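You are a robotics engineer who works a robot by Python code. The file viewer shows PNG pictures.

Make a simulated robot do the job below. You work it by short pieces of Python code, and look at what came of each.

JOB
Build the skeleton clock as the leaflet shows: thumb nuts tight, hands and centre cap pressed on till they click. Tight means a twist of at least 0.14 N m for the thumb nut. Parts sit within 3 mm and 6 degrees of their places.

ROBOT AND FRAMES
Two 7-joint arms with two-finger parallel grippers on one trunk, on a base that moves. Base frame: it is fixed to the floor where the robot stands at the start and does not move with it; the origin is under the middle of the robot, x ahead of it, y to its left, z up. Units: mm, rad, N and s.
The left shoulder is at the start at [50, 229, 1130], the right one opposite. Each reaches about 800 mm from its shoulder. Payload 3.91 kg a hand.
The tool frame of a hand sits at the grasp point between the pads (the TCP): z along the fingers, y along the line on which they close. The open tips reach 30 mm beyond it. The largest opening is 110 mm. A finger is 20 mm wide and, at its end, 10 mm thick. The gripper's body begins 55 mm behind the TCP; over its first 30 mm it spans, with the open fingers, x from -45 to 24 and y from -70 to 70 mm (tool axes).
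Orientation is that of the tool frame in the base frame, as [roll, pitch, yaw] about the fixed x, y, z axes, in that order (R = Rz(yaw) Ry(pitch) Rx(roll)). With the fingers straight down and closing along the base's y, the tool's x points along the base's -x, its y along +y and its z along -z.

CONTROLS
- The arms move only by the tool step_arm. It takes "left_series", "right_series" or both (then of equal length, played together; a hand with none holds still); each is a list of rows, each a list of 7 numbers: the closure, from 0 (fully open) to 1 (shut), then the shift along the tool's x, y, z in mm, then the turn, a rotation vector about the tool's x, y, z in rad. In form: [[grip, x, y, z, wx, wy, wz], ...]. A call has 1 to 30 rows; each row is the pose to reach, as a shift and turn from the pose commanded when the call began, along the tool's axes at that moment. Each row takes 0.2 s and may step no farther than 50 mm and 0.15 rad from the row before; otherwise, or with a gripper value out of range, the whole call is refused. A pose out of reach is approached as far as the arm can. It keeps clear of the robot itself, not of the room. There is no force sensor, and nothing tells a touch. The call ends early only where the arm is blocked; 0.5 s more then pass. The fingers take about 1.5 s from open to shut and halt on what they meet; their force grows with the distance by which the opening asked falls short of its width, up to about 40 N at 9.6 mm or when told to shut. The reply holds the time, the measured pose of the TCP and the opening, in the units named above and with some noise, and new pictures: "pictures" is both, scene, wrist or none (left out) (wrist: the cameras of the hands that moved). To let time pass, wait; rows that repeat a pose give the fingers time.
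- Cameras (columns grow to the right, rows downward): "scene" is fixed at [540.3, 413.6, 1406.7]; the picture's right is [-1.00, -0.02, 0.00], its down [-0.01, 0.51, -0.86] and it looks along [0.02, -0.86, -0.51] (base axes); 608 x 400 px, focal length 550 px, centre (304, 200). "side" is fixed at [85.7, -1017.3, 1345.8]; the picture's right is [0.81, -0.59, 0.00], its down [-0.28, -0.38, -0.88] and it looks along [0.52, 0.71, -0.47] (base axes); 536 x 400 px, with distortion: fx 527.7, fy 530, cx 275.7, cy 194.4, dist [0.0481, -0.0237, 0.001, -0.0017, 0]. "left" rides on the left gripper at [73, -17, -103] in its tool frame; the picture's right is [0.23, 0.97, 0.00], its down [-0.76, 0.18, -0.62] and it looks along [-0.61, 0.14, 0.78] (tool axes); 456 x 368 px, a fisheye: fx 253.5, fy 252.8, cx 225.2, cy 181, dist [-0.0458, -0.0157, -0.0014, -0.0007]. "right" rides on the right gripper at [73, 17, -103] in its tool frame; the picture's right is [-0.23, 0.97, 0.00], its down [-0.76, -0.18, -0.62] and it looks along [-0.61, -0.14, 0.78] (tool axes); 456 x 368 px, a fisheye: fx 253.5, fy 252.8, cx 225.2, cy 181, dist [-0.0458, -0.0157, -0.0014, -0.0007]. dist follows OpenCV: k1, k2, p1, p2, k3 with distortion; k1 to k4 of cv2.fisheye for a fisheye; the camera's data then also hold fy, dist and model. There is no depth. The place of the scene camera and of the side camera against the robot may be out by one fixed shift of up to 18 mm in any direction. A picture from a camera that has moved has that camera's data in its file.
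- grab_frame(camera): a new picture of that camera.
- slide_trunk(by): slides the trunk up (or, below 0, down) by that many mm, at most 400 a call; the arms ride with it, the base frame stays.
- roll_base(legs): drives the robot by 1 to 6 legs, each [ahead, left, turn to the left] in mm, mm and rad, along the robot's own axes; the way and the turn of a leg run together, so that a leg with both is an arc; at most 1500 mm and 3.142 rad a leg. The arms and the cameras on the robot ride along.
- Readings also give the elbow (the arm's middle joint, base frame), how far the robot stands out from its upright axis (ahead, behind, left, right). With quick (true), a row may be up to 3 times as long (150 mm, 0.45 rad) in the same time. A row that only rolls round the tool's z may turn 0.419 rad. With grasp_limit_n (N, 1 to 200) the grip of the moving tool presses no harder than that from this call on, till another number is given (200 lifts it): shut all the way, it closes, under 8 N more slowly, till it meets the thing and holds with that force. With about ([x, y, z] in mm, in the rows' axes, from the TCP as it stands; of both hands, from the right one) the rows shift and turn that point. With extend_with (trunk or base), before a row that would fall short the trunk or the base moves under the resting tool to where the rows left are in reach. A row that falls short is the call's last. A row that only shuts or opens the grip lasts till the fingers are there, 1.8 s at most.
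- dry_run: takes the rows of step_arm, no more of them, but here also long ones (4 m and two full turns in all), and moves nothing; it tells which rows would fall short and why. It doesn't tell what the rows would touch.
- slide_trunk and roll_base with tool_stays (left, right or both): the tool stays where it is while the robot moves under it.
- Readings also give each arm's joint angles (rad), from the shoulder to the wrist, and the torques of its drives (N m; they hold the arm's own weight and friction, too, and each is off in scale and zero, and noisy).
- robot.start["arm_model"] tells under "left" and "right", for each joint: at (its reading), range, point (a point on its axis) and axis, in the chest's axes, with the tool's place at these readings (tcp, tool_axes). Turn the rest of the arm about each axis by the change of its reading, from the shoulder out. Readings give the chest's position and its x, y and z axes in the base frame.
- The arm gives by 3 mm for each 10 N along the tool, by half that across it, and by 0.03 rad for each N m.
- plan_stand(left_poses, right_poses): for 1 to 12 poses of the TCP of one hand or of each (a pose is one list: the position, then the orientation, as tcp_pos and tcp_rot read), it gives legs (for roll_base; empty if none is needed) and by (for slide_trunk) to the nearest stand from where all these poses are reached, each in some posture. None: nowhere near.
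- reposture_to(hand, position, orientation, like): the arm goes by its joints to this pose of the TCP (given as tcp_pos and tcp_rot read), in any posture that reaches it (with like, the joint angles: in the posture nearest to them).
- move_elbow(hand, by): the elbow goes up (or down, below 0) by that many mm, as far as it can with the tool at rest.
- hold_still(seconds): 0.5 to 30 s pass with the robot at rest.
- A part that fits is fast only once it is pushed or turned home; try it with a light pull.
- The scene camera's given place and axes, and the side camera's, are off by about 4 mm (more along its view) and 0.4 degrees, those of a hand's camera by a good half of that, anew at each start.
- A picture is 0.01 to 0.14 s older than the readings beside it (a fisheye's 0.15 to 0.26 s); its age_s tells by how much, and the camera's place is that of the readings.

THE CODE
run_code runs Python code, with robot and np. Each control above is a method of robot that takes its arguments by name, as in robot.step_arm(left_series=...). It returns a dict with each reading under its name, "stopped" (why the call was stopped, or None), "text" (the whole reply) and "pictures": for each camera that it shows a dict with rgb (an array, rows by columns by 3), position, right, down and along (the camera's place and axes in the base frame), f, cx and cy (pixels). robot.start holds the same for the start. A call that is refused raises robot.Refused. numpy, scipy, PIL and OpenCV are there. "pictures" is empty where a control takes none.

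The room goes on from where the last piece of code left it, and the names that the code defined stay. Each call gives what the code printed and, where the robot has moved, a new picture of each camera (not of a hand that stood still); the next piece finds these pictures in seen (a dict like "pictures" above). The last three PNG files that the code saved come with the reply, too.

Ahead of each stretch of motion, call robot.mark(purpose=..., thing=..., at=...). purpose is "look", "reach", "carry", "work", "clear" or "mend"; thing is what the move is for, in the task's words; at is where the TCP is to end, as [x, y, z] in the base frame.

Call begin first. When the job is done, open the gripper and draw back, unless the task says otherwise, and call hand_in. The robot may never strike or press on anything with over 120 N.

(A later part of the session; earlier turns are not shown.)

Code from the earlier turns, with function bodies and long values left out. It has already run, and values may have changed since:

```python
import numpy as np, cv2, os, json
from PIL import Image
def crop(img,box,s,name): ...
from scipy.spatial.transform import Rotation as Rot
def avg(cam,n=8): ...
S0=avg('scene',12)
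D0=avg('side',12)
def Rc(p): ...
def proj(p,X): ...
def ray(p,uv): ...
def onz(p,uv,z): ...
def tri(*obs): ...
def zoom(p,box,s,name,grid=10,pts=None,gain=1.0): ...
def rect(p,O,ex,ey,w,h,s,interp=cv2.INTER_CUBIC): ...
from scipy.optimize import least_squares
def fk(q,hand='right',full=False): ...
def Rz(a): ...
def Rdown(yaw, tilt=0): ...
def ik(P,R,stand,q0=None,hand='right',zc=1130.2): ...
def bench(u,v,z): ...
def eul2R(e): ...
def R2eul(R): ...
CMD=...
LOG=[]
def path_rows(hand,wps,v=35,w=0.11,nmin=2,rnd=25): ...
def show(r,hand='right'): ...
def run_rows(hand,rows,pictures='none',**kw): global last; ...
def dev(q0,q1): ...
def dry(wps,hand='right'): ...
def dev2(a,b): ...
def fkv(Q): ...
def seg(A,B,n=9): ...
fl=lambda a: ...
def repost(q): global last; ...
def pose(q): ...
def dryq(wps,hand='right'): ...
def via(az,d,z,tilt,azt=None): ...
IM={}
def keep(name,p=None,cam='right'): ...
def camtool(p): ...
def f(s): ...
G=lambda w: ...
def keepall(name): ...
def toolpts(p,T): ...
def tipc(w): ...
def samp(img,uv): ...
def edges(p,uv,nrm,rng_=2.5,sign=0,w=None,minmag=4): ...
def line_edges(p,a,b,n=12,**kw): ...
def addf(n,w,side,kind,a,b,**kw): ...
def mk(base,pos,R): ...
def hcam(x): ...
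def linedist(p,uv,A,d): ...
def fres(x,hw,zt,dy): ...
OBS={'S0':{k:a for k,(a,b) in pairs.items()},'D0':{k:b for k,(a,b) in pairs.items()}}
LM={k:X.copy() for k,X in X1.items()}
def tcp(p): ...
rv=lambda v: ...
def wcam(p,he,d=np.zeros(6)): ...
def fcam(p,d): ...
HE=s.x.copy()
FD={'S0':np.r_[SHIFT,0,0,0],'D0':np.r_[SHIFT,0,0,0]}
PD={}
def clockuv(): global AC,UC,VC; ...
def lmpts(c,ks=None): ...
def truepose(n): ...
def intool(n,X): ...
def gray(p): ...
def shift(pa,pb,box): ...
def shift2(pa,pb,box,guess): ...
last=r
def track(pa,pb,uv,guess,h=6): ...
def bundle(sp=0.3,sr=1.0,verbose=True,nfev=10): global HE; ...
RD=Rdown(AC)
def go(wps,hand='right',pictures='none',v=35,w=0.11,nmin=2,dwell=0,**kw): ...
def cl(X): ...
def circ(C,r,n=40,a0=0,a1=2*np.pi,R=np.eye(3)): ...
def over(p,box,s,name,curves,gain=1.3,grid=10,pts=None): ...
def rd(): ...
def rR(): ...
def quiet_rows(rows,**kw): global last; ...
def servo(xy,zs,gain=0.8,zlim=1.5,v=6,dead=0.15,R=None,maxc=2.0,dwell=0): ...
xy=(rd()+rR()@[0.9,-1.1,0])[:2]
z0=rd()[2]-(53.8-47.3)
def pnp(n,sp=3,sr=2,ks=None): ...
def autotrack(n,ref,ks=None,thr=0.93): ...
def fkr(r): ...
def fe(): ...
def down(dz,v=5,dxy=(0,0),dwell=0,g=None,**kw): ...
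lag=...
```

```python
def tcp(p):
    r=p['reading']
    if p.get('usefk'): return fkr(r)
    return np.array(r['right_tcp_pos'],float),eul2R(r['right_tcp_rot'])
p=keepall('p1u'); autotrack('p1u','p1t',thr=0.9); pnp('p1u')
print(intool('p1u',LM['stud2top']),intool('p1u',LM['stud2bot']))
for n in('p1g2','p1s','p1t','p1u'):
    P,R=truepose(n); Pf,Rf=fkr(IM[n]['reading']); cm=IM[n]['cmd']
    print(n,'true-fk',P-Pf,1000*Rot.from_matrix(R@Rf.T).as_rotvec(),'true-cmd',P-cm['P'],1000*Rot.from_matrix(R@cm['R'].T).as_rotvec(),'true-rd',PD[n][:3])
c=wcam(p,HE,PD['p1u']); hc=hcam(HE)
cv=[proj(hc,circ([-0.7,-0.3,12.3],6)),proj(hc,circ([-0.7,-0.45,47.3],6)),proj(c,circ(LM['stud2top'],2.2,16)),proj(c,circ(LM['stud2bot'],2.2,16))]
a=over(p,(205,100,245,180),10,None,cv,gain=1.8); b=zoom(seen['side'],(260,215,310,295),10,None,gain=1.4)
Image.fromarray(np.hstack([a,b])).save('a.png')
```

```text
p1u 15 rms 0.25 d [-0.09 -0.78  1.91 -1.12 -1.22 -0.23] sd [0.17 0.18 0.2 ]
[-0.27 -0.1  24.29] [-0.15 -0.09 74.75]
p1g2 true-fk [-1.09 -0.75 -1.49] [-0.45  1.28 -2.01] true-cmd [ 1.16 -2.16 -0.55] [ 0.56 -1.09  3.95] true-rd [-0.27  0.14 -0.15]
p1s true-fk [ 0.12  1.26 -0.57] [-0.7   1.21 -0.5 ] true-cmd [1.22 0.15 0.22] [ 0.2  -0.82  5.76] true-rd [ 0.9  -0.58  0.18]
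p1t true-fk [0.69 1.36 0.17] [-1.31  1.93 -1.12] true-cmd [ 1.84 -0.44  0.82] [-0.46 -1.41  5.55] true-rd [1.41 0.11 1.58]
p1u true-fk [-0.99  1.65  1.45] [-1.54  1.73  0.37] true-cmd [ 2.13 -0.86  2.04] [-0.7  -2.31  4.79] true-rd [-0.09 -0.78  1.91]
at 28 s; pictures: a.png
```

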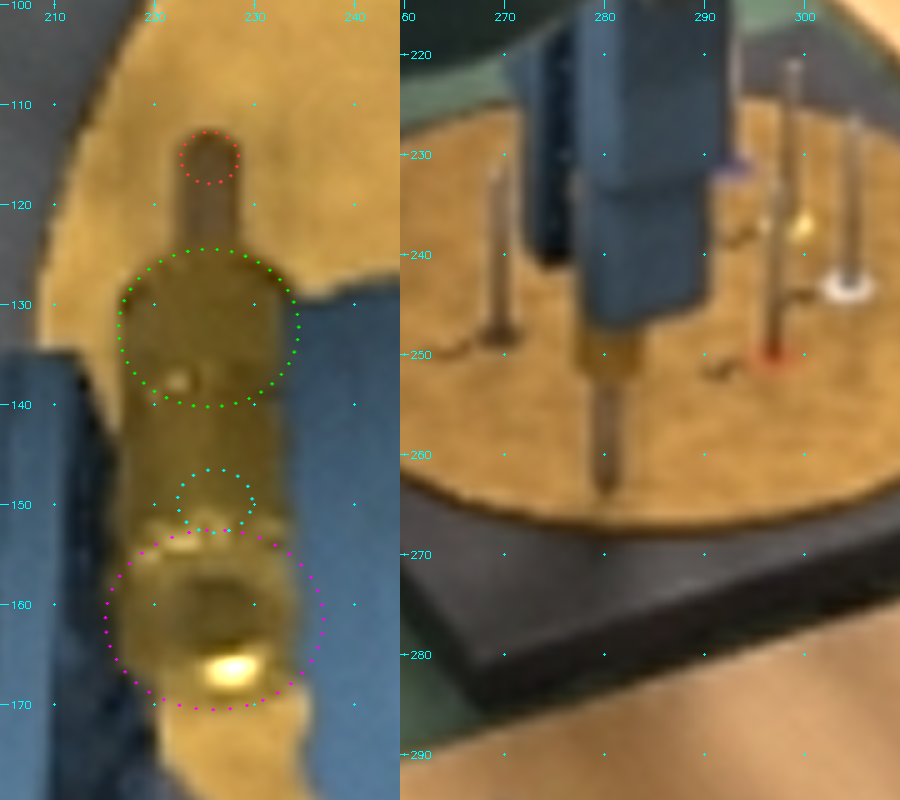

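```python
down(27.3,v=7,dxy=(-0.3,0.3))
c=CMD['right']; ztip=28.7
robot.mark(purpose='clear',thing='first pillar',at=fl(c['P']+[0,0,50]))
r=run_rows('right',[[G(30),0,0,0,0,0,0]])
T=LM['pil2']; Pg=np.r_[T[:2],T[2]+12.5]-np.array([1.2,-2.2,-0.5])
robot.mark(purpose='reach',thing='second pillar',at=fl(Pg))
r=go([(c['P']+[0,0,48],RD,G(30),20),(c['P']+[-15,-25,58],RD,G(30),30),(Pg+[5,8,45],RD,G(30),35),(Pg+[0,0,28],RD,G(30),20),(Pg,RD,G(30),12)],dwell=2)
```

```text
down 27.3 fk [ 518.74 -443.81  864.11] lag [-1.26  2.71  2.86] fk-cmd [1.86 0.21 3.45] op 10.7 tau [4.49, -0.01, 3.52, 0.74, 0.1, 0.46, -0.05] 
t 30.0 stopped None tcp [ 518.6 -443.6  860.4] err [ 1.72  0.42 -0.27] rot err mrad [ 0.92 -4.21  6.02] open 29.8
   q [1.588, 1.361, -1.904, 2.227, 1.374, -1.319, 1.051] tau [6.89, 0.73, 5.41, 1.36, -0.02, 0.03, 0.0] chest [187.4, -127.5, 1133.4]
t 32.8 stopped None tcp [ 449.2 -554.9  850.6] err [ 2.22 -1.46 -1.36] rot err mrad [ 0.92 -4.21  4.02] open 29.8
   q [1.609, 1.82, -1.944, 2.238, 1.347, -1.312, 0.611] tau [3.06, -0.8, 5.49, 1.34, 0.07, -0.05, 0.07] chest [187.5, -129.9, 1130.0]
at 33 s; pictures: scene, right, side
```

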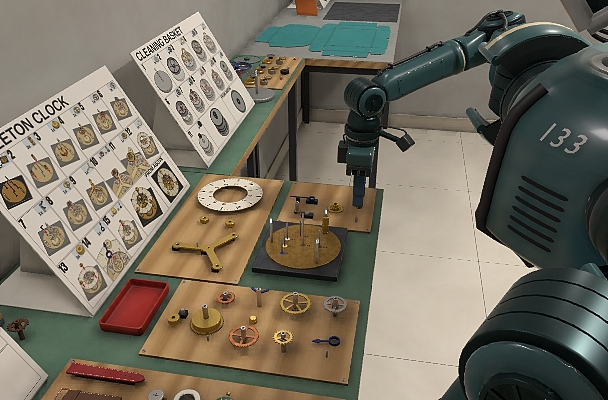

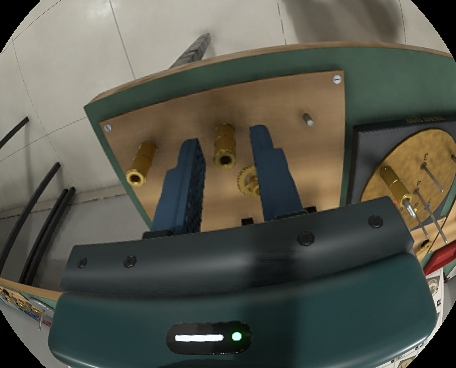

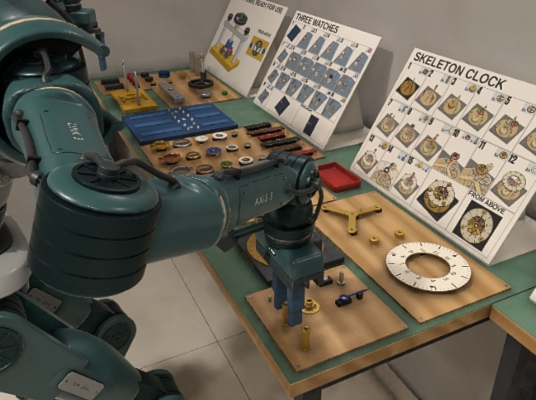

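```python
p=keepall('p2g'); c=wcam(p,HE)
a=zoom(p,(95,60,350,200),5,'a.png',pts=lmpts(c),gain=1.4)
b=zoom(p,(345,100,456,255),7,'b.png',pts=lmpts(c),gain=1.4)
c=wcam(IM['p1s'],HE,PD['p1s'])
for nm,uv,z in [('rim',[(283,53.3),(208,128),(347.8,112),(277,182.3)],815.25),('plinth',[(182.5,69),(350,44.5),(349.7,174),(222,199)],812),('boardC',[(161.3,25.3),(31,91),(94,209.5),(196,140)],803.5),('boardA',[(375.5,3.7),(382,100),(371,200),(422,14.5)],803.5),('boardB',[(371,173),(300,185.5)],803.5)]:
    print(nm,[cl(X) for X in onz(c,uv,z)])
```

```text
rim [array([-67.46,   9.97,  -0.  ]), array([-11.21, -67.21,  -0.  ]), array([-3.79, 67.6 , -0.  ]), array([ 66.83, -11.97,  -0.  ])]
plinth [array([-70.43, -74.52,  -3.25]), array([-70.8 ,  75.07,  -3.25]), array([77.21, 75.79, -3.25]), array([ 79.87, -75.37,  -3.25])]
boardC [array([-114.41,  -83.03,  -11.75]), array([-114.44, -252.63,  -11.75]), array([  70.59, -254.95,  -11.75]), array([  4.5 , -84.31, -11.75])]
boardA [array([-115.11,  117.09,  -11.75]), array([ -7.86, 117.13, -11.75]), array([139.7 , 121.1 , -11.75]), array([-115.84,  190.52,  -11.75])]
boardB [array([ 90.  , 112.05, -11.75]), array([ 87.9 ,  15.78, -11.75])]
at 33 s; pictures: a.png, b.png
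```

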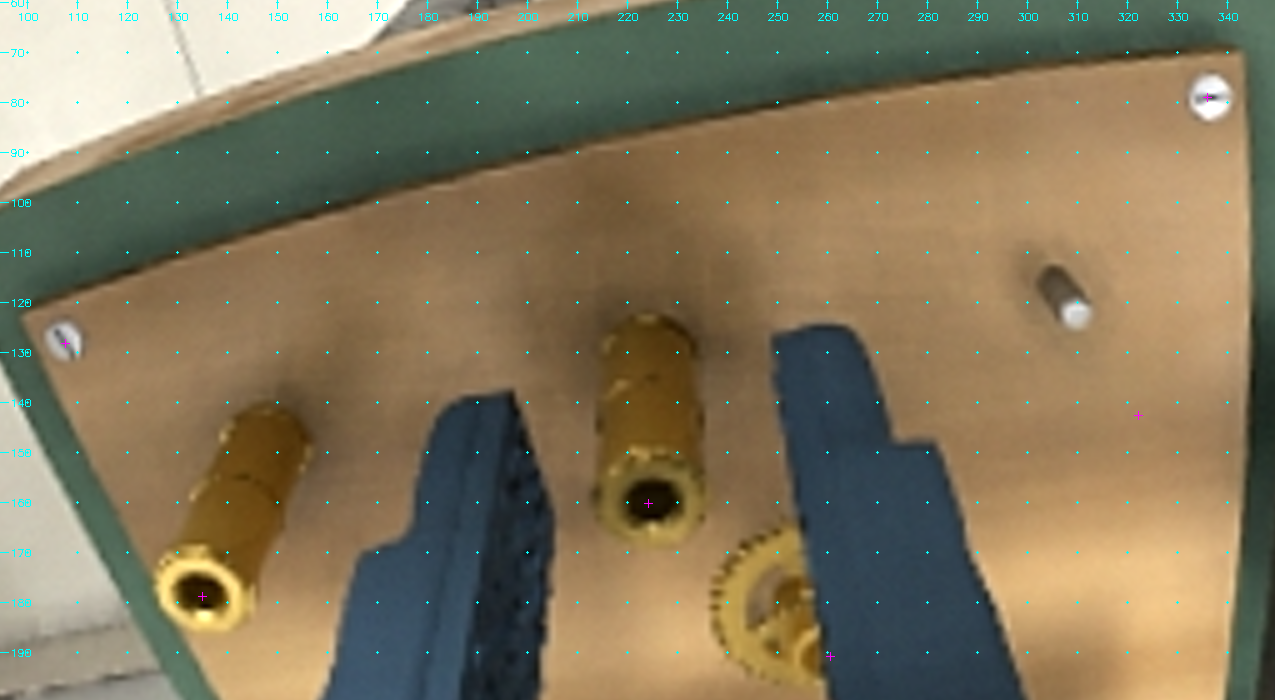

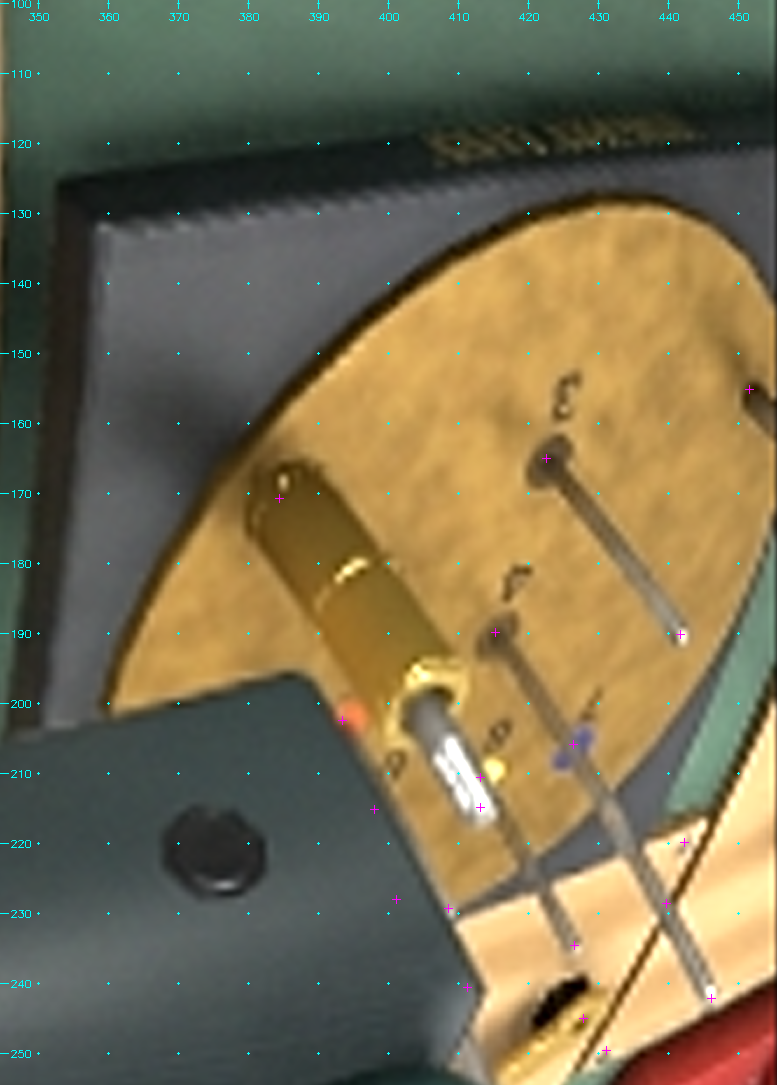

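```python
OBS['p2g']={'pil2':(224.6,159.3),'pil3':(135,178),'screwC':(336.5,79),'screwC2':(107,127.7),'barrelpin':(423,165.5),'barrelpintop':(441.8,190),'cbot':(415.6,190.2),'ctop':(446,241.6),'stud2top':(413.5,216),'yellowtop':(426.5,234.5),'screwB':(442,220.3),'blue':(426.5,206.3),'red':(394.3,202)}
pnp('p2g'); x=intool('p2g',LM['pil2']); print(x)
def close(dx,dy,f=15,n=3,dz=0):
    g=CMD['right']['g']; rows=[[1.0,dx,dy,dz,0,0,0]]*n
    return run_rows('right',rows,grasp_limit_n=f)
close(0.0,float(x[1]),n=2)
c=CMD['right']; T=LM['stud3top']; zb=x[2]+35
Ph=np.r_[T[:2],T[2]+5+zb]-np.array([1.5,-0.3,0.5])-RD@[x[0],-0.4,0]
robot.mark(purpose='carry',thing='second pillar onto the back stud',at=fl(np.r_[T[:2],815.2+zb]))
r=go([(c['P']+[0,0,25],RD,1.0,15),(c['P']+[10,8,70],RD,1.0,28),(Ph+[-18,-22,26],RD,1.0,35),(Ph+[0,0,14],RD,1.0,16),(Ph,RD,1.0,7)],dwell=2)
```

```text
p2g 13 rms 0.36 d [ 0.37 -0.34 -0.22  0.2   0.29  2.52] sd [0.15 0.13 0.21]
[ 1.35 -0.64 11.41]
t 34.8 stopped None tcp [ 448.7 -554.7  850.8] err [ 1.82 -0.63 -1.16] rot err mrad [ 0.59 -6.18  4.02] open 10.3
   q [1.607, 1.822, -1.943, 2.241, 1.347, -1.312, 0.611] tau [2.57, 0.01, 5.43, 1.48, 0.0, 0.01, -0.01] chest [187.6, -129.9, 1130.0]
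t 38.1 stopped None tcp [ 618.6 -412.9  917.2] err [1.54 0.38 0.58] rot err mrad [ 0.92 -4.21  6.02] open 10.2
   q [1.688, 1.07, -1.796, 1.909, 1.58, -1.436, 0.995] tau [11.9, -0.43, 6.66, 0.46, 0.03, -0.05, 0.01] chest [187.5, -128.7, 1132.4]
at 38 s; pictures: scene, right, side
```

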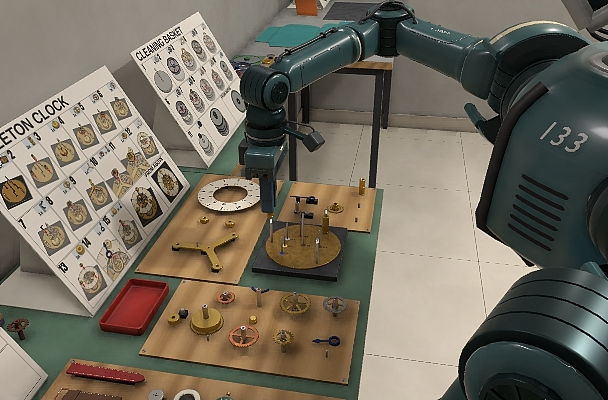

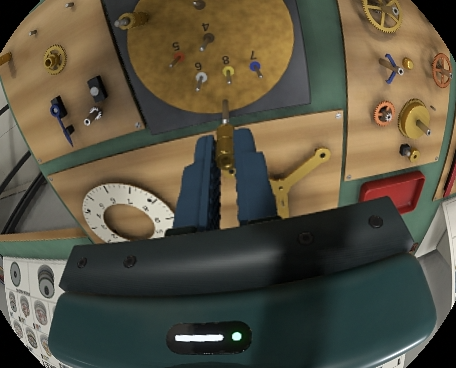

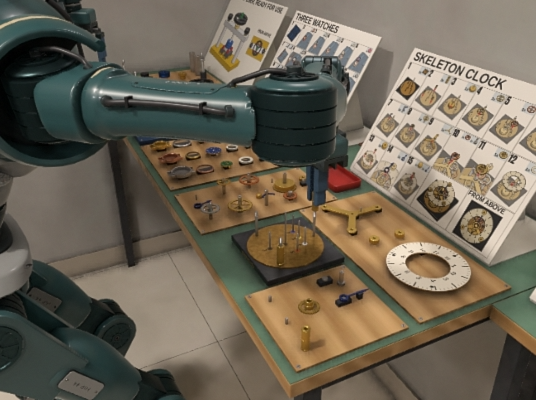

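```python
p=keepall('p2s'); c=wcam(p,HE)
zoom(p,(110,0,320,180),6.5,'a.png',pts=lmpts(c),gain=1.5)
zoom(p,(270,0,456,225),6,'b.png',pts=lmpts(c),gain=1.3)
zoom(p,(0,0,180,250),5.5,'c.png',pts=lmpts(c),gain=1.3)
```

```text
at 38 s; pictures: a.png, b.png, c.png
```

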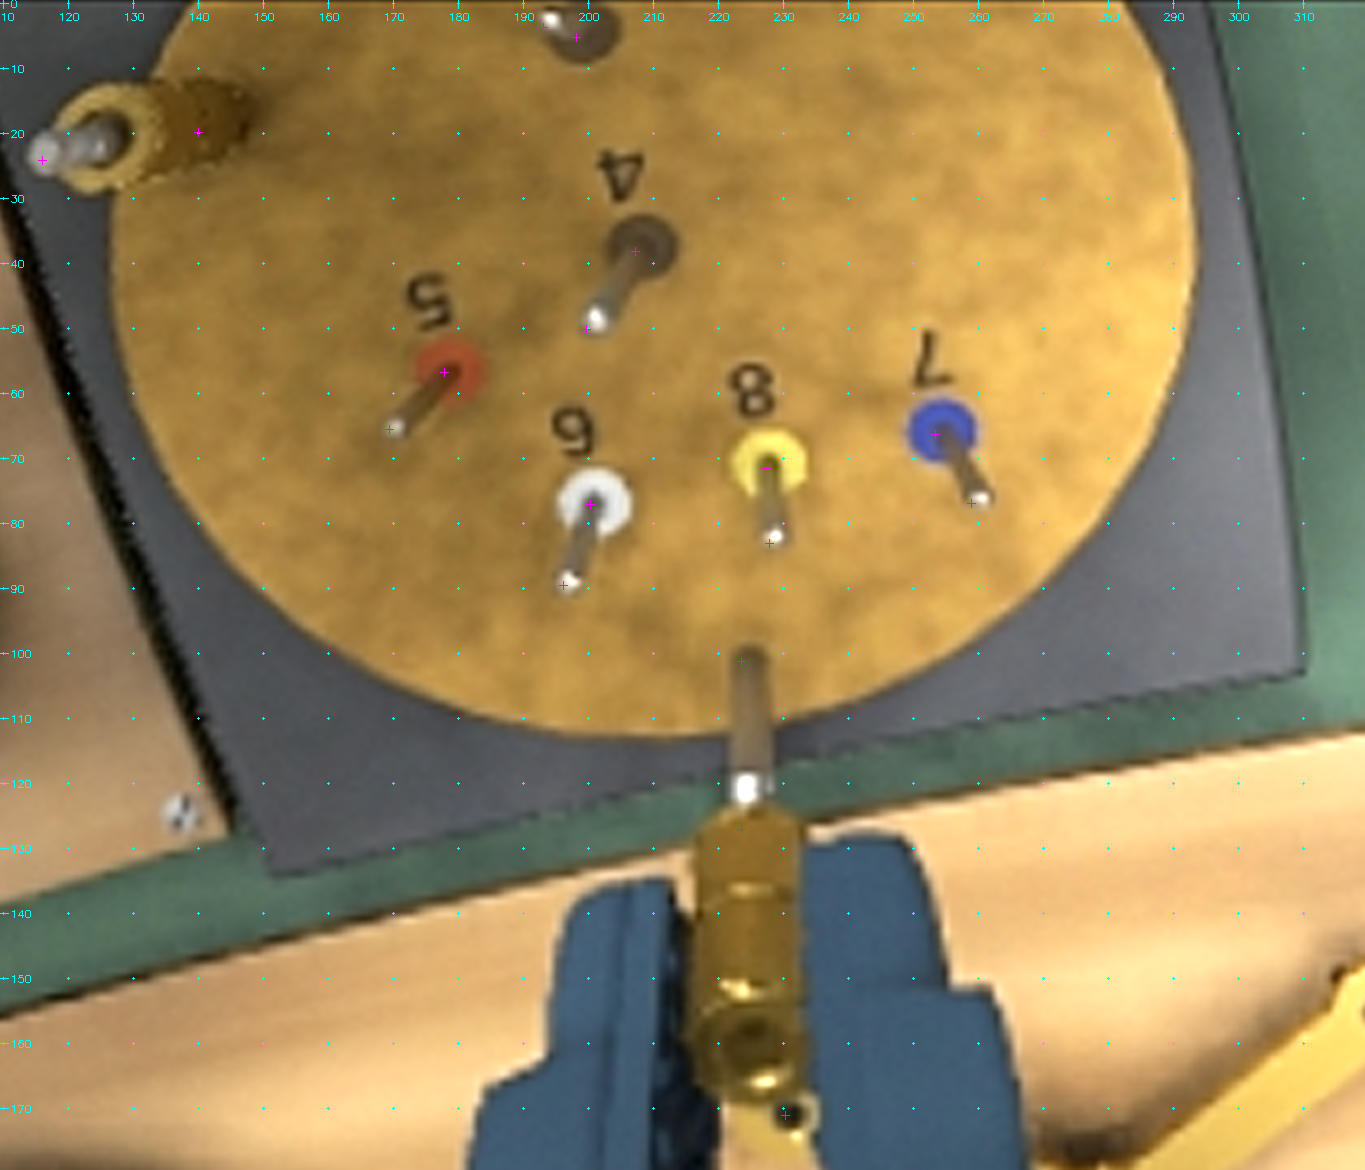

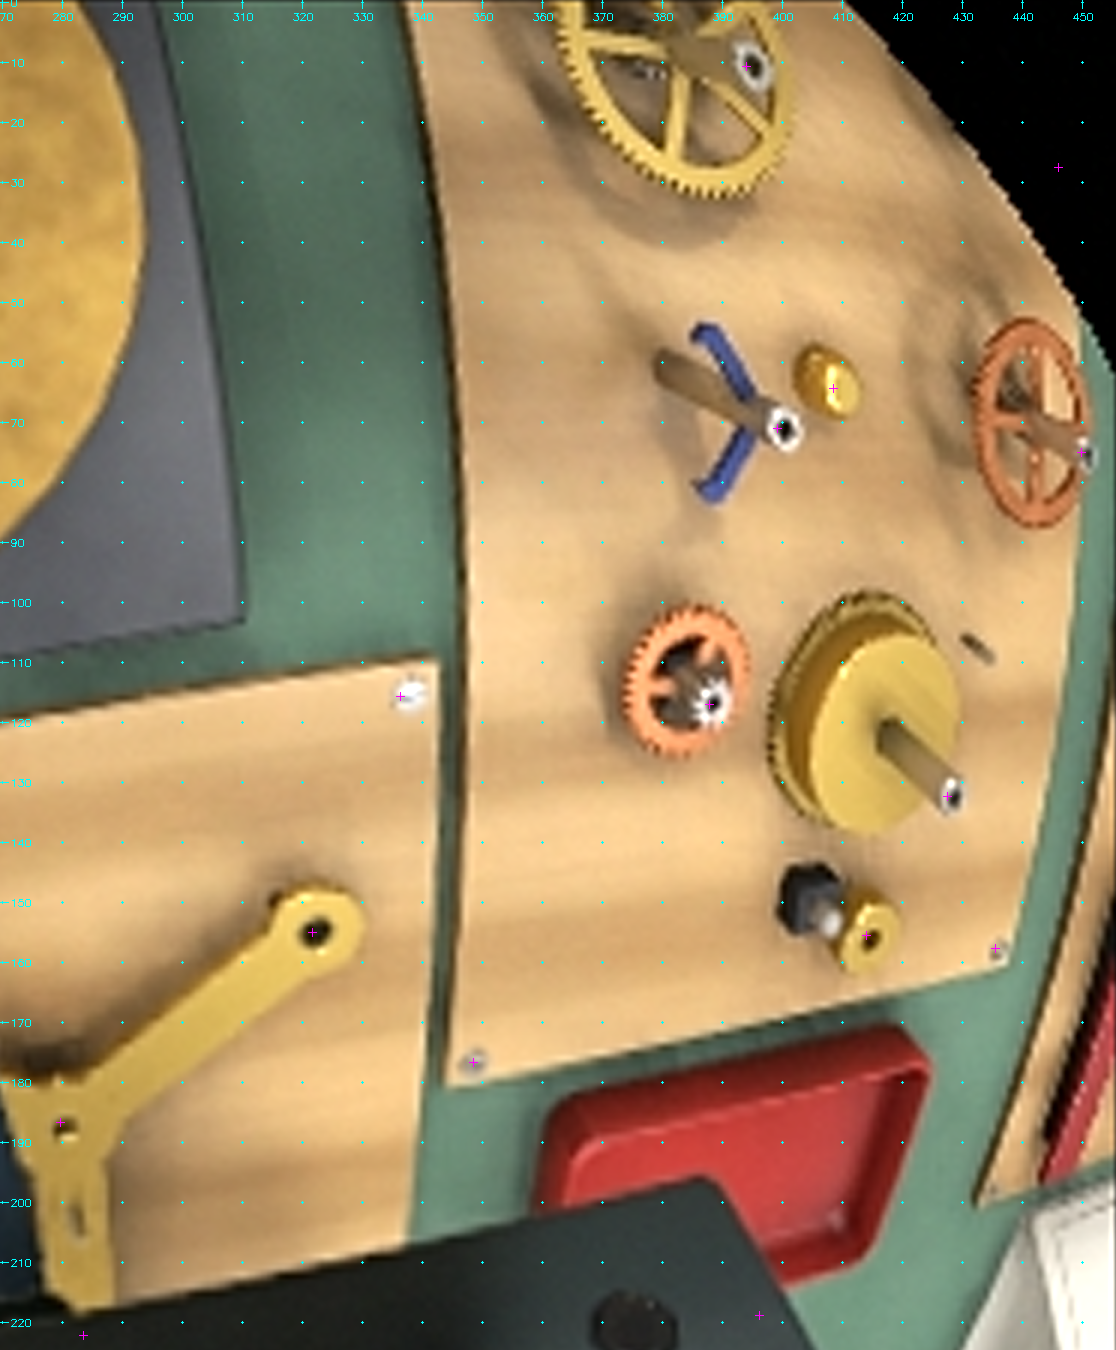

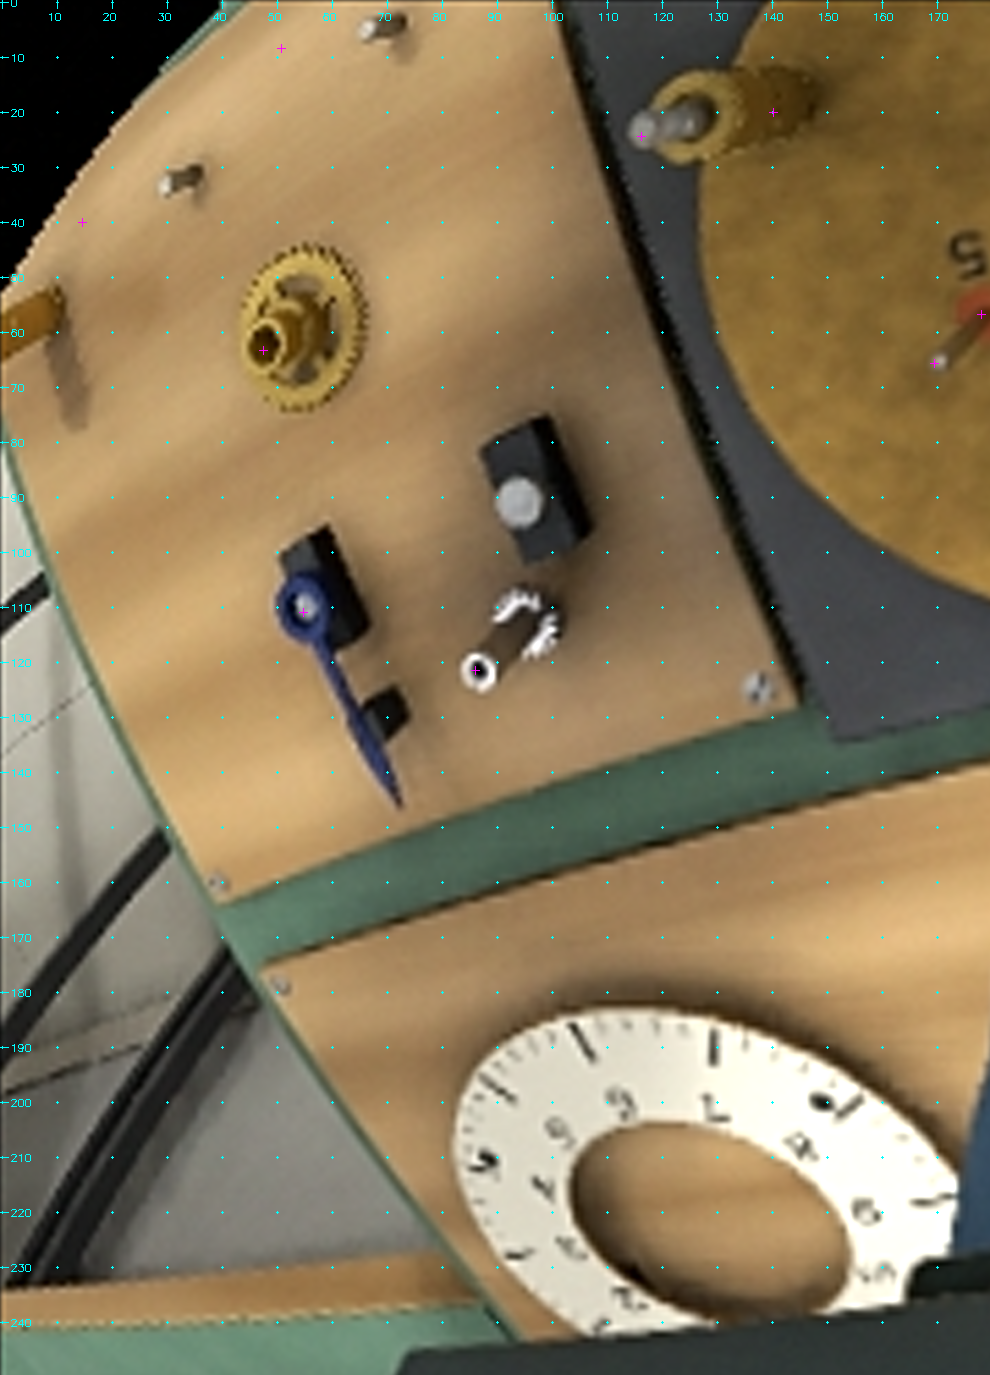

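```python
OBS['p2s']={'cbot':(208.4,37.3),'ctop':(201.3,48.7),'red':(178.9,56.2),'redtop':(170.4,65.2),'white':(201,76.7),'whitetop':(197,88.8),'yellow':(227.8,70.5),'yellowtop':(228.8,82),'blue':(254.5,65.7),'bluetop':(260.2,76.1),'barrelpin':(199.2,4.3),'barrelpintop':(194.4,2.6),'stud2top':(116.7,23.3),'stud3bot':(224.7,101.7),'bridge1':(230.9,170.8),'bridge3':(322.2,154.8),'bridgec':(280.7,187.5),'screwB':(337.8,115.3),'screwA_farR':(348.5,176.5),'screwA_farL':(436,158),'goldbig':(395.2,10.5),'pallet':(400.3,71),'redsmall':(388,117),'barrel':(428.3,132.2),'nut3':(414.7,156),'redbig':(450.5,75.3),'hourwheel':(47.7,62.2),'cannon':(86.6,121.7),'minhand':(54.6,109.8)}
for n in('p1t','p1u'): OBS.pop(n,None)
OBS['p1h'].pop('red',None)
bundle(sp=0.7,sr=1.5)
print(np.degrees(AC),LM['cbot'])
for k in['ctop','barrelpintop','redtop','whitetop','yellowtop','bluetop','stud1top','stud2top','stud3top','pil2','goldbig','screwC']: print(k,cl(LM[k]))
print('stud3top in tool',intool('p2s',LM['stud3top']))
# edge model
O=LM['cbot'].copy(); RC=Rz(AC)
def W3(L): return O+np.asarray(L,float)@RC.T
zB=cl(LM['screwC'])[2]-0.3
wG=(1,0,-1); wP=(0.9,-1.4,0.5); wW=(1.1,-0.7,-0.4)
EM={'rim':dict(kind='circ',par=[68.2,0,0],z=0,w=wG),
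'plinthFar':dict(kind='u',par=[76.,0],span=(-72,72),z=-3,w=wP,inside=-1),
'plinthL':dict(kind='v',par=[75.3,0],span=(-68,72),z=-3,w=wP,inside=-1,top=True),
'Cnear':dict(kind='u',par=[-114.5,0],span=(-245,-88),z=zB,w=wW,inside=1),
'Cfar':dict(kind='u',par=[70.5,0],span=(-245,-88),z=zB,w=wW,inside=-1),
'Cleft':dict(kind='v',par=[-83.5,0],span=(-110,66),z=zB,w=wW,inside=-1),
'Cright':dict(kind='v',par=[-253.5,0],span=(-110,66),z=zB,w=wW,inside=1),
'Aright':dict(kind='v',par=[118.,0],span=(-110,180),z=zB,w=wW,inside=1),
'Aleft':dict(kind='v',par=[287.5,0],span=(-110,180),z=zB,w=wW,inside=-1),
'Anear':dict(kind='u',par=[-115.5,0],span=(122,283),z=zB,w=wW,inside=1),
'Afar':dict(kind='u',par=[186.,0],span=(122,283),z=zB,w=wW,inside=-1),
'Bnear':dict(kind='u',par=[89.,0],span=(-245,106),z=zB,w=wW,inside=1),
'Bleft':dict(kind='v',par=[112.,0],span=(94,270),z=zB,w=wW,inside=-1)}
def curve(m,par=None,t=None):
    """points, and points a little to the inside"""
    par=m['par'] if par is None else par
    if m['kind']=='circ':
        t=np.linspace(0,2*np.pi,120,endpoint=False) if t is None else t; d=np.stack([np.cos(t),np.sin(t),0*t],1); C=np.array([par[1],par[2],m['z']])
        return t,W3(C+d*par[0]),W3(C+d*(par[0]-1)),W3(C+d*par[0]+np.stack([-d[:,1],d[:,0],0*t],1))
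    t=np.arange(m['span'][0],m['span'][1],5.) if t is None else t; o=par[0]+par[1]*(t-np.mean(m['span']))/1000
    f=(lambda o,t:np.stack([o,t,0*t+m['z']],1)) if m['kind']=='u' else (lambda o,t:np.stack([t,o,0*t+m['z']],1))
    return t,W3(f(o,t)),W3(f(o+m['inside'],t)),W3(f(o,t+1))
def freeview(uv,opening):
    u,v=uv.T; ok=(u>4)&(u<452)&(v>3)&(np.hypot(u-225,v-181)<248)
    ok&=(v<np.interp(u,[0,58,70,225,388,400,456],[300,290,240,225,192,200,250])-3)
    hc=hcam(HE)
    for s in(-1,1):
        box=[[x,s*(opening/2+y),z] for x in(-11,11) for y,z in((-1,30),(11,30),(17,10),(17,-55),(-1,-55))]
        hull=cv2.convexHull(proj(hc,box).astype(np.float32)); ok&=np.array([cv2.pointPolygonTest(hull,(float(a),float(b)),True)<-2 for a,b in uv])
    return ok
def find_edges(p,c,m,rng_=2.0,minmag=9):
    t,X,Xi,Xt=curve(m); a=proj(c,X); tg=proj(c,Xt)-a; tg/=np.linalg.norm(tg,axis=1,keepdims=True); nr=np.stack([-tg[:,1],tg[:,0]],1)
    nr*=np.sign(((proj(c,Xi)-a)*nr).sum(1))[:,None]; ok=freeview(a,p['reading']['right_opening'])&((X-c['position'])@c['along']>0)
    if ok.sum()<3: return None
    e,k,mag=edges(p,a[ok],nr[ok],rng_,w=m['w'],minmag=minmag)
    return (t[ok][k],e[k],nr[ok][k]) if k.sum()>2 else None
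NS=['p1h','p1g2','p1s','p2g','p2s']
for it in range(2):
  for k,m in EM.items():
    D=[(wcam(IM[n],HE,PD[n]),find_edges(IM[n],wcam(IM[n],HE,PD[n]),m,2.5)) for n in NS]; used=[n for n,d in zip(NS,D) if d[1] is not None]; D=[d for d in D if d[1] is not None]
    if not D: continue
    f=lambda par:[((proj(c,curve(m,par,t)[1])-e)*nr).sum(1) for c,(t,e,nr) in D]
    s=least_squares(lambda par:np.r_[np.concatenate(f(par)),0 if m['kind']=='circ' else par[1]/20],m['par'],loss='cauchy',f_scale=0.3); m['par']=list(s.x)
    if it: print(k,s.x,[(n,len(r),round(float(np.median(r)),2),round(float(np.median(np.abs(r-np.median(r)))),2)) for n,r in zip(used,f(s.x))])
```

```text
S0 rms 0.2 worst barrelpintop 0.77 d [  4.1   -5.73 -16.61  -4.88   0.14  -6.81]
D0 rms 0.21 worst screwB 0.68 d [  0.92  -5.2  -14.39   1.21  -0.47  -0.28]
start rms 0.29 worst hourwheel 0.65 d [-0.19  0.33 -0.18  0.44  0.54  0.41]
pre rms 0.26 worst nut2 0.58 d [-0.26  1.84 -0.69 -3.37 -3.05  2.38]
leaf0 rms 0.09 worst leaflet_br 0.14 d [ 0.23  1.58 -0.32  1.52  0.18 -0.32]
p1h rms 0.22 worst white 0.69 d [ 0.71 -0.57  1.26 -0.94 -1.61 -0.69]
p1g rms 0.2 worst stud1top 0.42 d [-1.1   0.47  5.05  0.87  0.49 -0.58]
p1g2 rms 0.18 worst barrelpintop 0.48 d [-0.52  0.44  0.03  0.56 -0.42 -0.46]
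p1s rms 0.23 worst stud3top 1.05 d [ 0.55 -0.29  0.37 -0.33 -0.43  0.03]
p2g rms 0.29 worst red 0.72 d [ 0.1   0.03  0.01 -0.21  0.09  1.49]
p2s rms 0.18 worst stud3bot 0.58 d [ 0.08 -0.65 -0.38 -0.6   0.34  0.43]
HE [ 3.01 -0.32 -0.03 -3.06 -2.83  1.32  9.44 28.9   0.44]
-9.675950281364086 [ 559.97 -403.57  815.64]
ctop [-0.    0.01 66.81]
barrelpintop [-29.95  -0.07  34.52]
redtop [  9.4  -26.8   34.53]
whitetop [ 31.62 -13.87  34.53]
yellowtop [31.83  8.61 34.53]
bluetop [31.78 30.56 34.53]
stud1top [-33.33  47.78  50.52]
stud2top [-33.12 -47.74  50.54]
stud3top [57.96 -0.18 50.52]
pil2 [ -85.14 -168.35   23.56]
goldbig [-18.35 159.79  22.74]
screwC [-108.96  -88.95  -11.87]
stud3top in tool [ 1.79 -0.24 50.66]
rim [67.82 -0.12 -0.29] [('p1h', 67, -0.0, 0.1), ('p1g2', 60, 0.1, 0.15), ('p1s', 86, -0.01, 0.1), ('p2g', 55, 0.2, 0.2), ('p2s', 77, -0.1, 0.2)]
plinthL [74.8   2.61] [('p1h', 5, -0.08, 0.1), ('p1g2', 4, -0.08, 0.0), ('p1s', 3, 0.22, 0.1), ('p2g', 8, 0.01, 0.1)]
Cnear [-115.77    0.27] [('p1h', 32, -0.19, 0.08), ('p1g2', 32, 0.4, 0.13), ('p1s', 32, -0.65, 0.05), ('p2g', 32, 0.02, 0.16)]
Cfar [70.32 -2.42] [('p1s', 22, 0.19, 0.09), ('p2s', 32, -0.1, 0.05)]
Cleft [-83.08   1.11] [('p1h', 10, 0.04, 0.05), ('p1g2', 6, -0.12, 0.1), ('p1s', 21, 0.28, 0.1), ('p2g', 23, -0.12, 0.1), ('p2s', 4, 0.44, 0.25)]
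Cright [-253.9    -0.93] [('p1h', 32, 0.2, 0.1), ('p1g2', 19, 0.11, 0.09), ('p1s', 33, 0.01, 0.02), ('p2g', 18, -0.49, 0.08), ('p2s', 23, -0.59, 0.01)]
Aright [116.29   5.41] [('p1h', 42, 0.6, 0.2), ('p1g2', 20, 0.6, 0.2), ('p1s', 48, -0.04, 0.24), ('p2g', 5, 0.5, 0.1), ('p2s', 39, -0.2, 0.2)]
Aleft [287.93  -0.74] [('p1s', 17, -0.1, 0.1), ('p2s', 25, 0.1, 0.1)]
Anear [-115.31    2.47] [('p1h', 3, 0.27, 0.1), ('p1s', 8, -0.08, 0.1)]
Afar [184.82  -2.43] [('p1h', 14, -0.01, 0.1), ('p1s', 14, -0.07, 0.15), ('p2s', 33, 0.02, 0.08)]
Bnear [88.98 -1.99] [('p1s', 42, 0.55, 0.25), ('p2g', 6, 0.15, 0.9), ('p2s', 60, -0.1, 0.19)]
Bleft [112.52   2.46] [('p1s', 6, -0.39, 0.05), ('p2s', 24, 0.01, 0.1)]
at 38 s; pictures: none, as the robot has not moved
```

```python
p=IM['p2s']; hc=hcam(HE); c=wcam(p,HE,PD['p2s']); x=intool('p2g',LM['pil2']); print(x)
cv=[proj(hc,circ([x[0],-0.4,x[2]],6)),proj(hc,circ([x[0],-0.4,x[2]+35],6)),proj(c,circ(LM['stud3top'],2.2,16)),proj(c,circ(LM['stud3bot'],2.2,16))]
a=over(p,(205,92,245,175),11,None,cv,gain=1.6)
cs=fcam(S0,FD['S0']); cd=fcam(D0,FD['D0']); P,R=truepose('p2s')
def fixed_over(n,box,s,cam,curves): 
    return over(IM[n+('_scene' if cam=='S0' else '_side')],box,s,None,[proj(fcam(IM[cam],FD[cam]),X) for X in curves],gain=1.4)
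cw=[P+circ([x[0],-0.4,x[2]+35],6,20)@R.T,circ(LM['stud3top'],2.2,8)]
b=fixed_over('p2s',(255,190,285,245),16.6,'S0',cw); d=fixed_over('p2s',(298,182,328,237),16.6,'D0',cw)
h=min(a.shape[0],b.shape[0]); Image.fromarray(np.hstack([a[:h],b[:h],d[:h]])).save('a.png')
```

```text
[ 1.53 -0.61 11.41]
at 38 s; pictures: a.png
```

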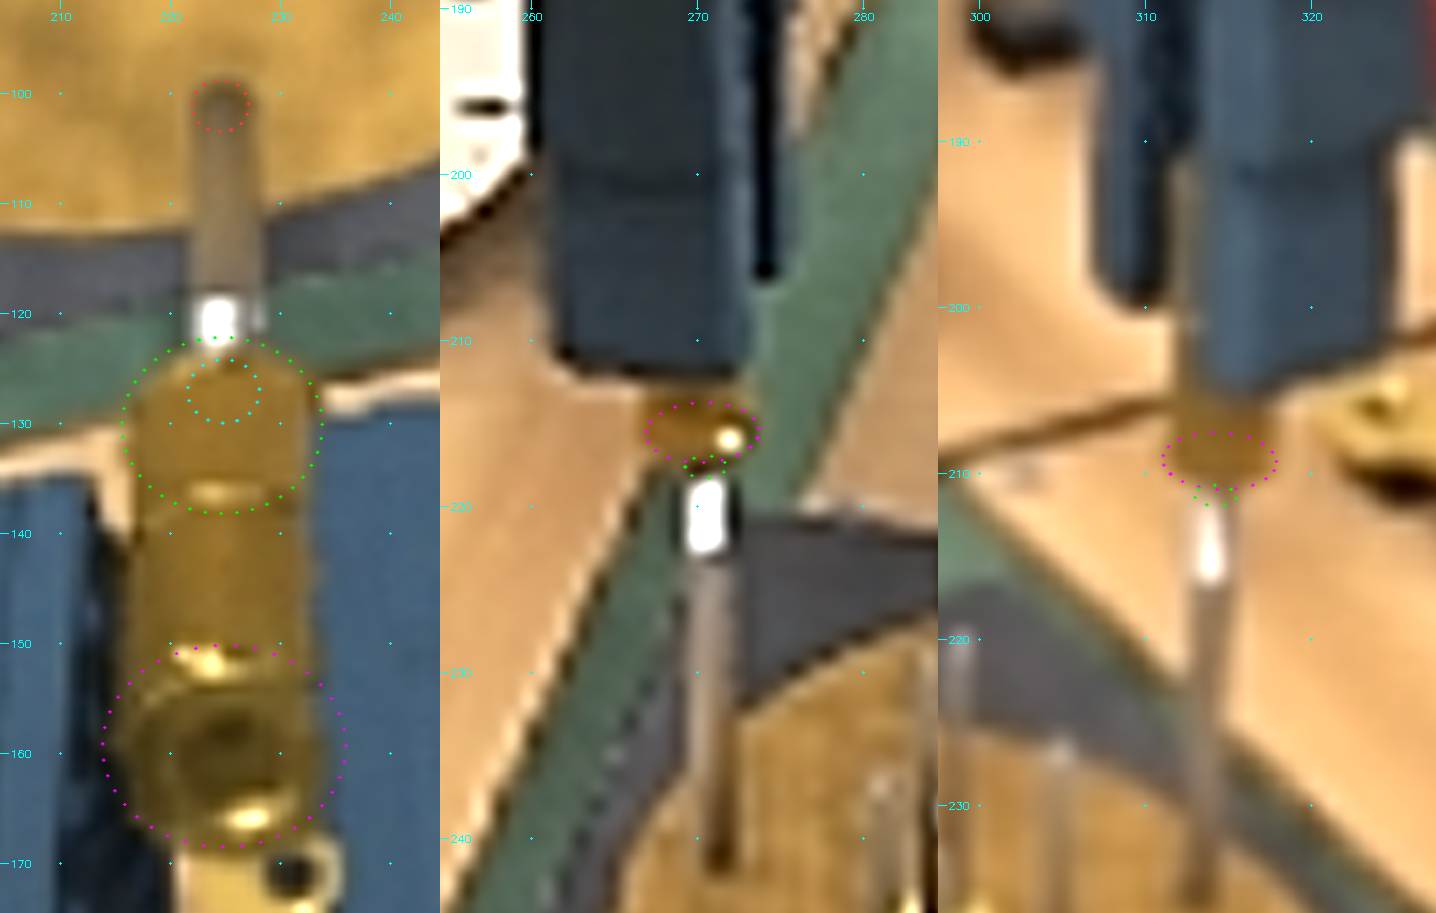

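```python
lag=down(10,v=3.4,dxy=(RD@[0.15,0.1,0])[:2])
assert lag<1.5
lag=down(44.7,v=9,dxy=(-0.4,0.3))
c=CMD['right']
robot.mark(purpose='clear',thing='second pillar',at=fl(c['P']+[0,0,50]))
r=run_rows('right',[[G(30),0,0,0,0,0,0]])
for n in('p1g2','p1s','p2g','p2s'):
    P,R=truepose(n); cm=IM[n]['cmd']; print(n,'true-cmd',P-cm['P'],1000*Rot.from_matrix(R@cm['R'].T).as_rotvec())
T=LM['pil3']; Pg=np.r_[T[:2],T[2]+12]-(truepose('p2g')[0]-IM['p2g']['cmd']['P'])
robot.mark(purpose='reach',thing='third pillar',at=fl(Pg))
r=go([(c['P']+[0,0,48],RD,G(30),20),(c['P']+[-8,-30,62],RD,G(30),30),(Pg+[12,12,55],RD,G(30),42),(Pg+[0,0,28],RD,G(30),22),(Pg,RD,G(30),12)],dwell=2)
```

```text
down 10.0 fk [ 618.85 -413.94  906.73] lag [ 0.09 -0.43 -0.87] fk-cmd [ 1.92 -0.79  0.11] op 10.2 tau [10.75, -0.8, 6.33, 0.23, -0.12, 0.06, 0.0] 
down 44.7 fk [ 618.38 -413.59  863.7 ] lag [-0.08  0.05  1.67] fk-cmd [ 1.85 -0.74  1.78] op 10.2 tau [10.28, -0.21, 5.48, 0.63, 0.0, 0.26, -0.08] 
t 41.2 stopped None tcp [ 617.4 -412.8  862.2] err [0.87 0.05 0.28] rot err mrad [-1.75  5.35  7.02] open 30.2
   q [1.571, 1.047, -1.831, 1.88, 1.492, -1.328, 1.002] tau [11.38, 0.24, 6.51, 0.66, -0.01, -0.01, 0.06] chest [187.5, -128.7, 1132.4]
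p1g2 true-cmd [ 0.9  -1.86 -0.37] [ 0.98 -1.5   3.44]
p1s true-cmd [0.87 0.44 0.4 ] [ 0.09 -1.52  5.04]
p2g true-cmd [ 2.32 -1.43 -1.35] [ 0.7  -4.12  5.51]
p2s true-cmd [ 1.61 -0.28  0.2 ] [ 0.32 -3.86  6.45]
t 44.5 stopped None tcp [ 437.7 -610.   852.2] err [ 1.28 -1.79 -0.34] rot err mrad [-1.24  2.24 -1.98] open 30.2
   q [1.623, 1.916, -1.916, 2.115, 1.398, -1.328, 0.391] tau [1.95, -0.46, 6.06, 1.35, -0.01, 0.0, 0.01] chest [186.1, -129.1, 1129.1]
at 45 s; pictures: scene, right, side
```

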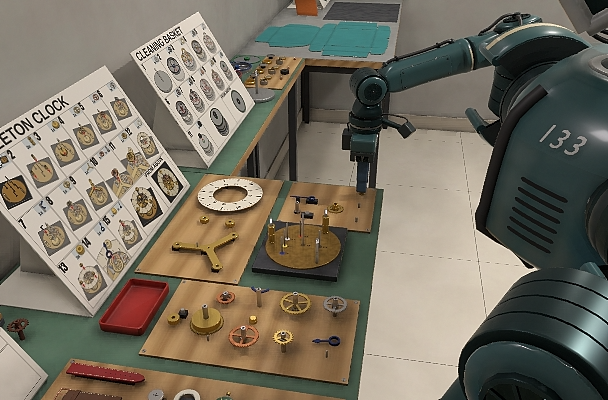

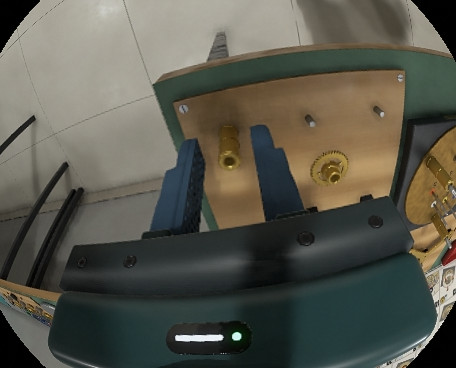

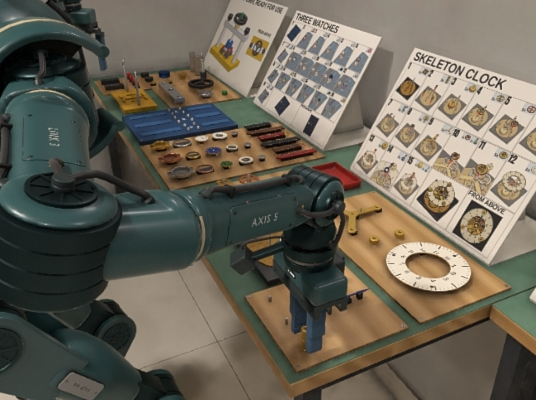

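```python
def epnp(n,wts=None,sp=1.5,sr=1.5,pts=None,verbose=True,skip=(),d0=None):
    p=IM[n]; d=np.zeros(6) if d0 is None else np.array(d0,float); wts=wts or {}
    for it,rg in enumerate((3.5,2.0,1.5)):
        c=wcam(p,HE,d); X=[];E=[];N=[];Wt=[];K=[]
        for k,m in EM.items():
            if k in skip: continue
            r=find_edges(p,c,m,rg)
            if r is None: continue
            t,e,nr=r; X.append(curve(m,None,t)[1]);E.append(e);N.append(nr);K+= [k]*len(t)
            sg=wts.get(k,0.3 if k=='rim' else 0.4*np.sqrt(max(len(t),5)/3.)); Wt.append(np.full(len(t),1/sg))
        X,E,N,Wt=map(np.concatenate,(X,E,N,Wt)); K=np.array(K); rw=np.ones(len(X))
        res=lambda d:((proj(wcam(p,HE,d),X)-E)*N).sum(1)
        pf=(lambda d:((proj(wcam(p,HE,d),np.array([LM[k] for k in pts]))-np.array(list(pts.values())))/0.3).ravel()) if pts else (lambda d:np.zeros(0))
        for j in range(4):
            s=least_squares(lambda d:np.r_[res(d)*Wt*rw,d[:3]/sp,d[3:]/sr,pf(d)],d); d=s.x; rw=1/np.sqrt(1+(res(d)/(1.0 if it==0 else 0.5))**2)**2
    PD[n]=d; r=res(d)
    if verbose: print(n,'d',d,'sd',np.sqrt(np.diag(np.linalg.inv(s.jac.T@s.jac)))[:3],' '.join('%s:%d/%.1f/%.1f'%(k,(K==k).sum(),np.median(r[K==k]),np.median(np.abs(r[K==k]))) for k in EM if (K==k).any()))
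    return d
for n,k in(('p1s','stud2top'),('p2s','stud3top'),('p2g','pil2'),('p1g2','pil1')):
    old=PD[n].copy(); a=intool(n,LM[k]); epnp(n); print('   ',old,a,intool(n,LM[k])); PD[n]=old
p=keepall('p3g'); epnp('p3g'); x=intool('p3g',LM['pil3']); print(x)
def ontool(uv,z): 
    hc=hcam(HE); return onz(hc,uv,z)[0]
over(p,(205,115,255,180),9,'a.png',[proj(wcam(p,HE,PD['p3g']),circ(LM['pil3']-[0,0,z],6)) for z in(0,35)],gain=1.6);
```

```text
p1s d [ 0.48 -0.27  0.47  0.12  0.23 -0.16] sd [0.13 0.14 0.16] rim:85/0.0/0.1 Cnear:32/-0.5/0.5 Cfar:22/0.0/0.1 Cleft:21/0.3/0.3 Cright:33/0.0/0.0 Aright:48/-0.1/0.2 Aleft:17/-0.1/0.1 Anear:8/0.0/0.1 Afar:14/-0.1/0.1 Bnear:42/0.6/0.6 Bleft:6/-0.3/0.3
    [ 0.55 -0.29  0.37 -0.33 -0.43  0.03] [ 0.29 -1.54 53.49] [ 0.18 -1.56 53.59]
p2s d [-0.06 -0.74 -0.03 -1.2   0.57  0.3 ] sd [0.17 0.14 0.13] rim:77/0.0/0.1 Cfar:32/-0.1/0.1 Cleft:3/-0.0/0.2 Cright:24/-0.2/0.2 Aright:39/-0.2/0.2 Aleft:25/0.1/0.1 Afar:33/0.1/0.1 Bnear:60/-0.1/0.2 Bleft:25/-0.0/0.1
    [ 0.08 -0.65 -0.38 -0.6   0.34  0.43] [ 1.79 -0.24 50.66] [ 1.66 -0.09 51.01]
p2g d [ 0.13  0.69  0.51 -3.21  1.96  1.15] sd [0.18 0.2  0.23] rim:55/0.1/0.1 plinthL:8/-0.0/0.0 Cnear:32/0.1/0.2 Cleft:23/0.5/0.5 Cright:18/-0.4/0.4 Aright:5/0.7/0.8 Bnear:5/0.1/0.5
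    [ 0.1   0.03  0.01 -0.21  0.09  1.49] [ 1.53 -0.61 11.41] [ 1.43 -1.22 11.92]
p1g2 d [-0.16  0.65 -0.   -0.13 -0.07  0.23] sd [0.14 0.13 0.17] rim:60/0.0/0.1 plinthL:3/-0.1/0.1 Cnear:32/-0.1/0.1 Cleft:6/0.2/0.2 Cright:18/0.0/0.1 Aright:20/0.6/0.6
    [-0.52  0.44  0.03  0.56 -0.42 -0.46] [-1.02  2.52 11.94] [-0.7   2.26 11.91]
p3g d [-0.49 -0.24  1.58 -0.85  0.69  0.4 ] sd [0.22 0.2  0.25] rim:34/0.1/0.1 Cnear:32/0.0/0.2 Cleft:23/0.8/0.8 Cright:11/-0.2/0.2 Bnear:5/-0.6/0.6
[-1.43  0.88 14.58]
at 45 s; pictures: a.png
```

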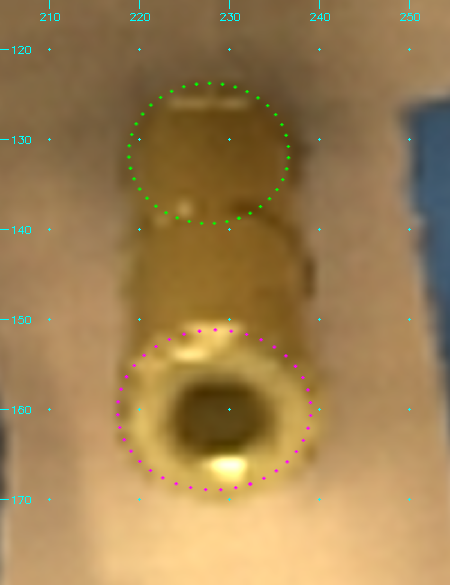

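```python
close(0.0,1.5,n=2)
c=CMD['right']; T=LM['stud1top']; zb=x[2]+35
Ph=np.r_[T[:2],T[2]+5+zb]-np.array([1.0,0.2,0.4])-RD@[x[0],-0.4,0]
robot.mark(purpose='carry',thing='third pillar onto the front left stud',at=fl(np.r_[T[:2],815.6+zb]))
r=go([(c['P']+[0,0,25],RD,1.0,15),(c['P']+[4,12,70],RD,1.0,28),(np.r_[485,-440,Ph[2]+22],RD,1.0,42),(Ph+[-14,-18,20],RD,1.0,35),(Ph+[0,0,13],RD,1.0,16),(Ph,RD,1.0,7)],dwell=2)
```

```text
t 45.4 stopped None tcp [ 439.  -609.6  853.3] err [ 2.33 -2.87  0.76] rot err mrad [-1.4   1.25 -1.98] open 18.3
   q [1.621, 1.913, -1.916, 2.119, 1.398, -1.328, 0.4] tau [1.25, -0.57, 5.83, 1.26, 0.03, 0.05, -0.02] chest [186.1, -129.1, 1129.1]
t 49.1 stopped None tcp [ 532.3 -351.   920.5] err [-0.49 -0.57  0.16] rot err mrad [-1.24  2.24 -1.98] open 10.8
   q [1.695, 1.07, -1.78, 2.26, 1.553, -1.456, 1.354] tau [10.27, -0.82, 5.91, 0.86, 0.01, -0.01, 0.05] chest [186.1, -129.1, 1129.2]
at 49 s; pictures: scene, right, side
```

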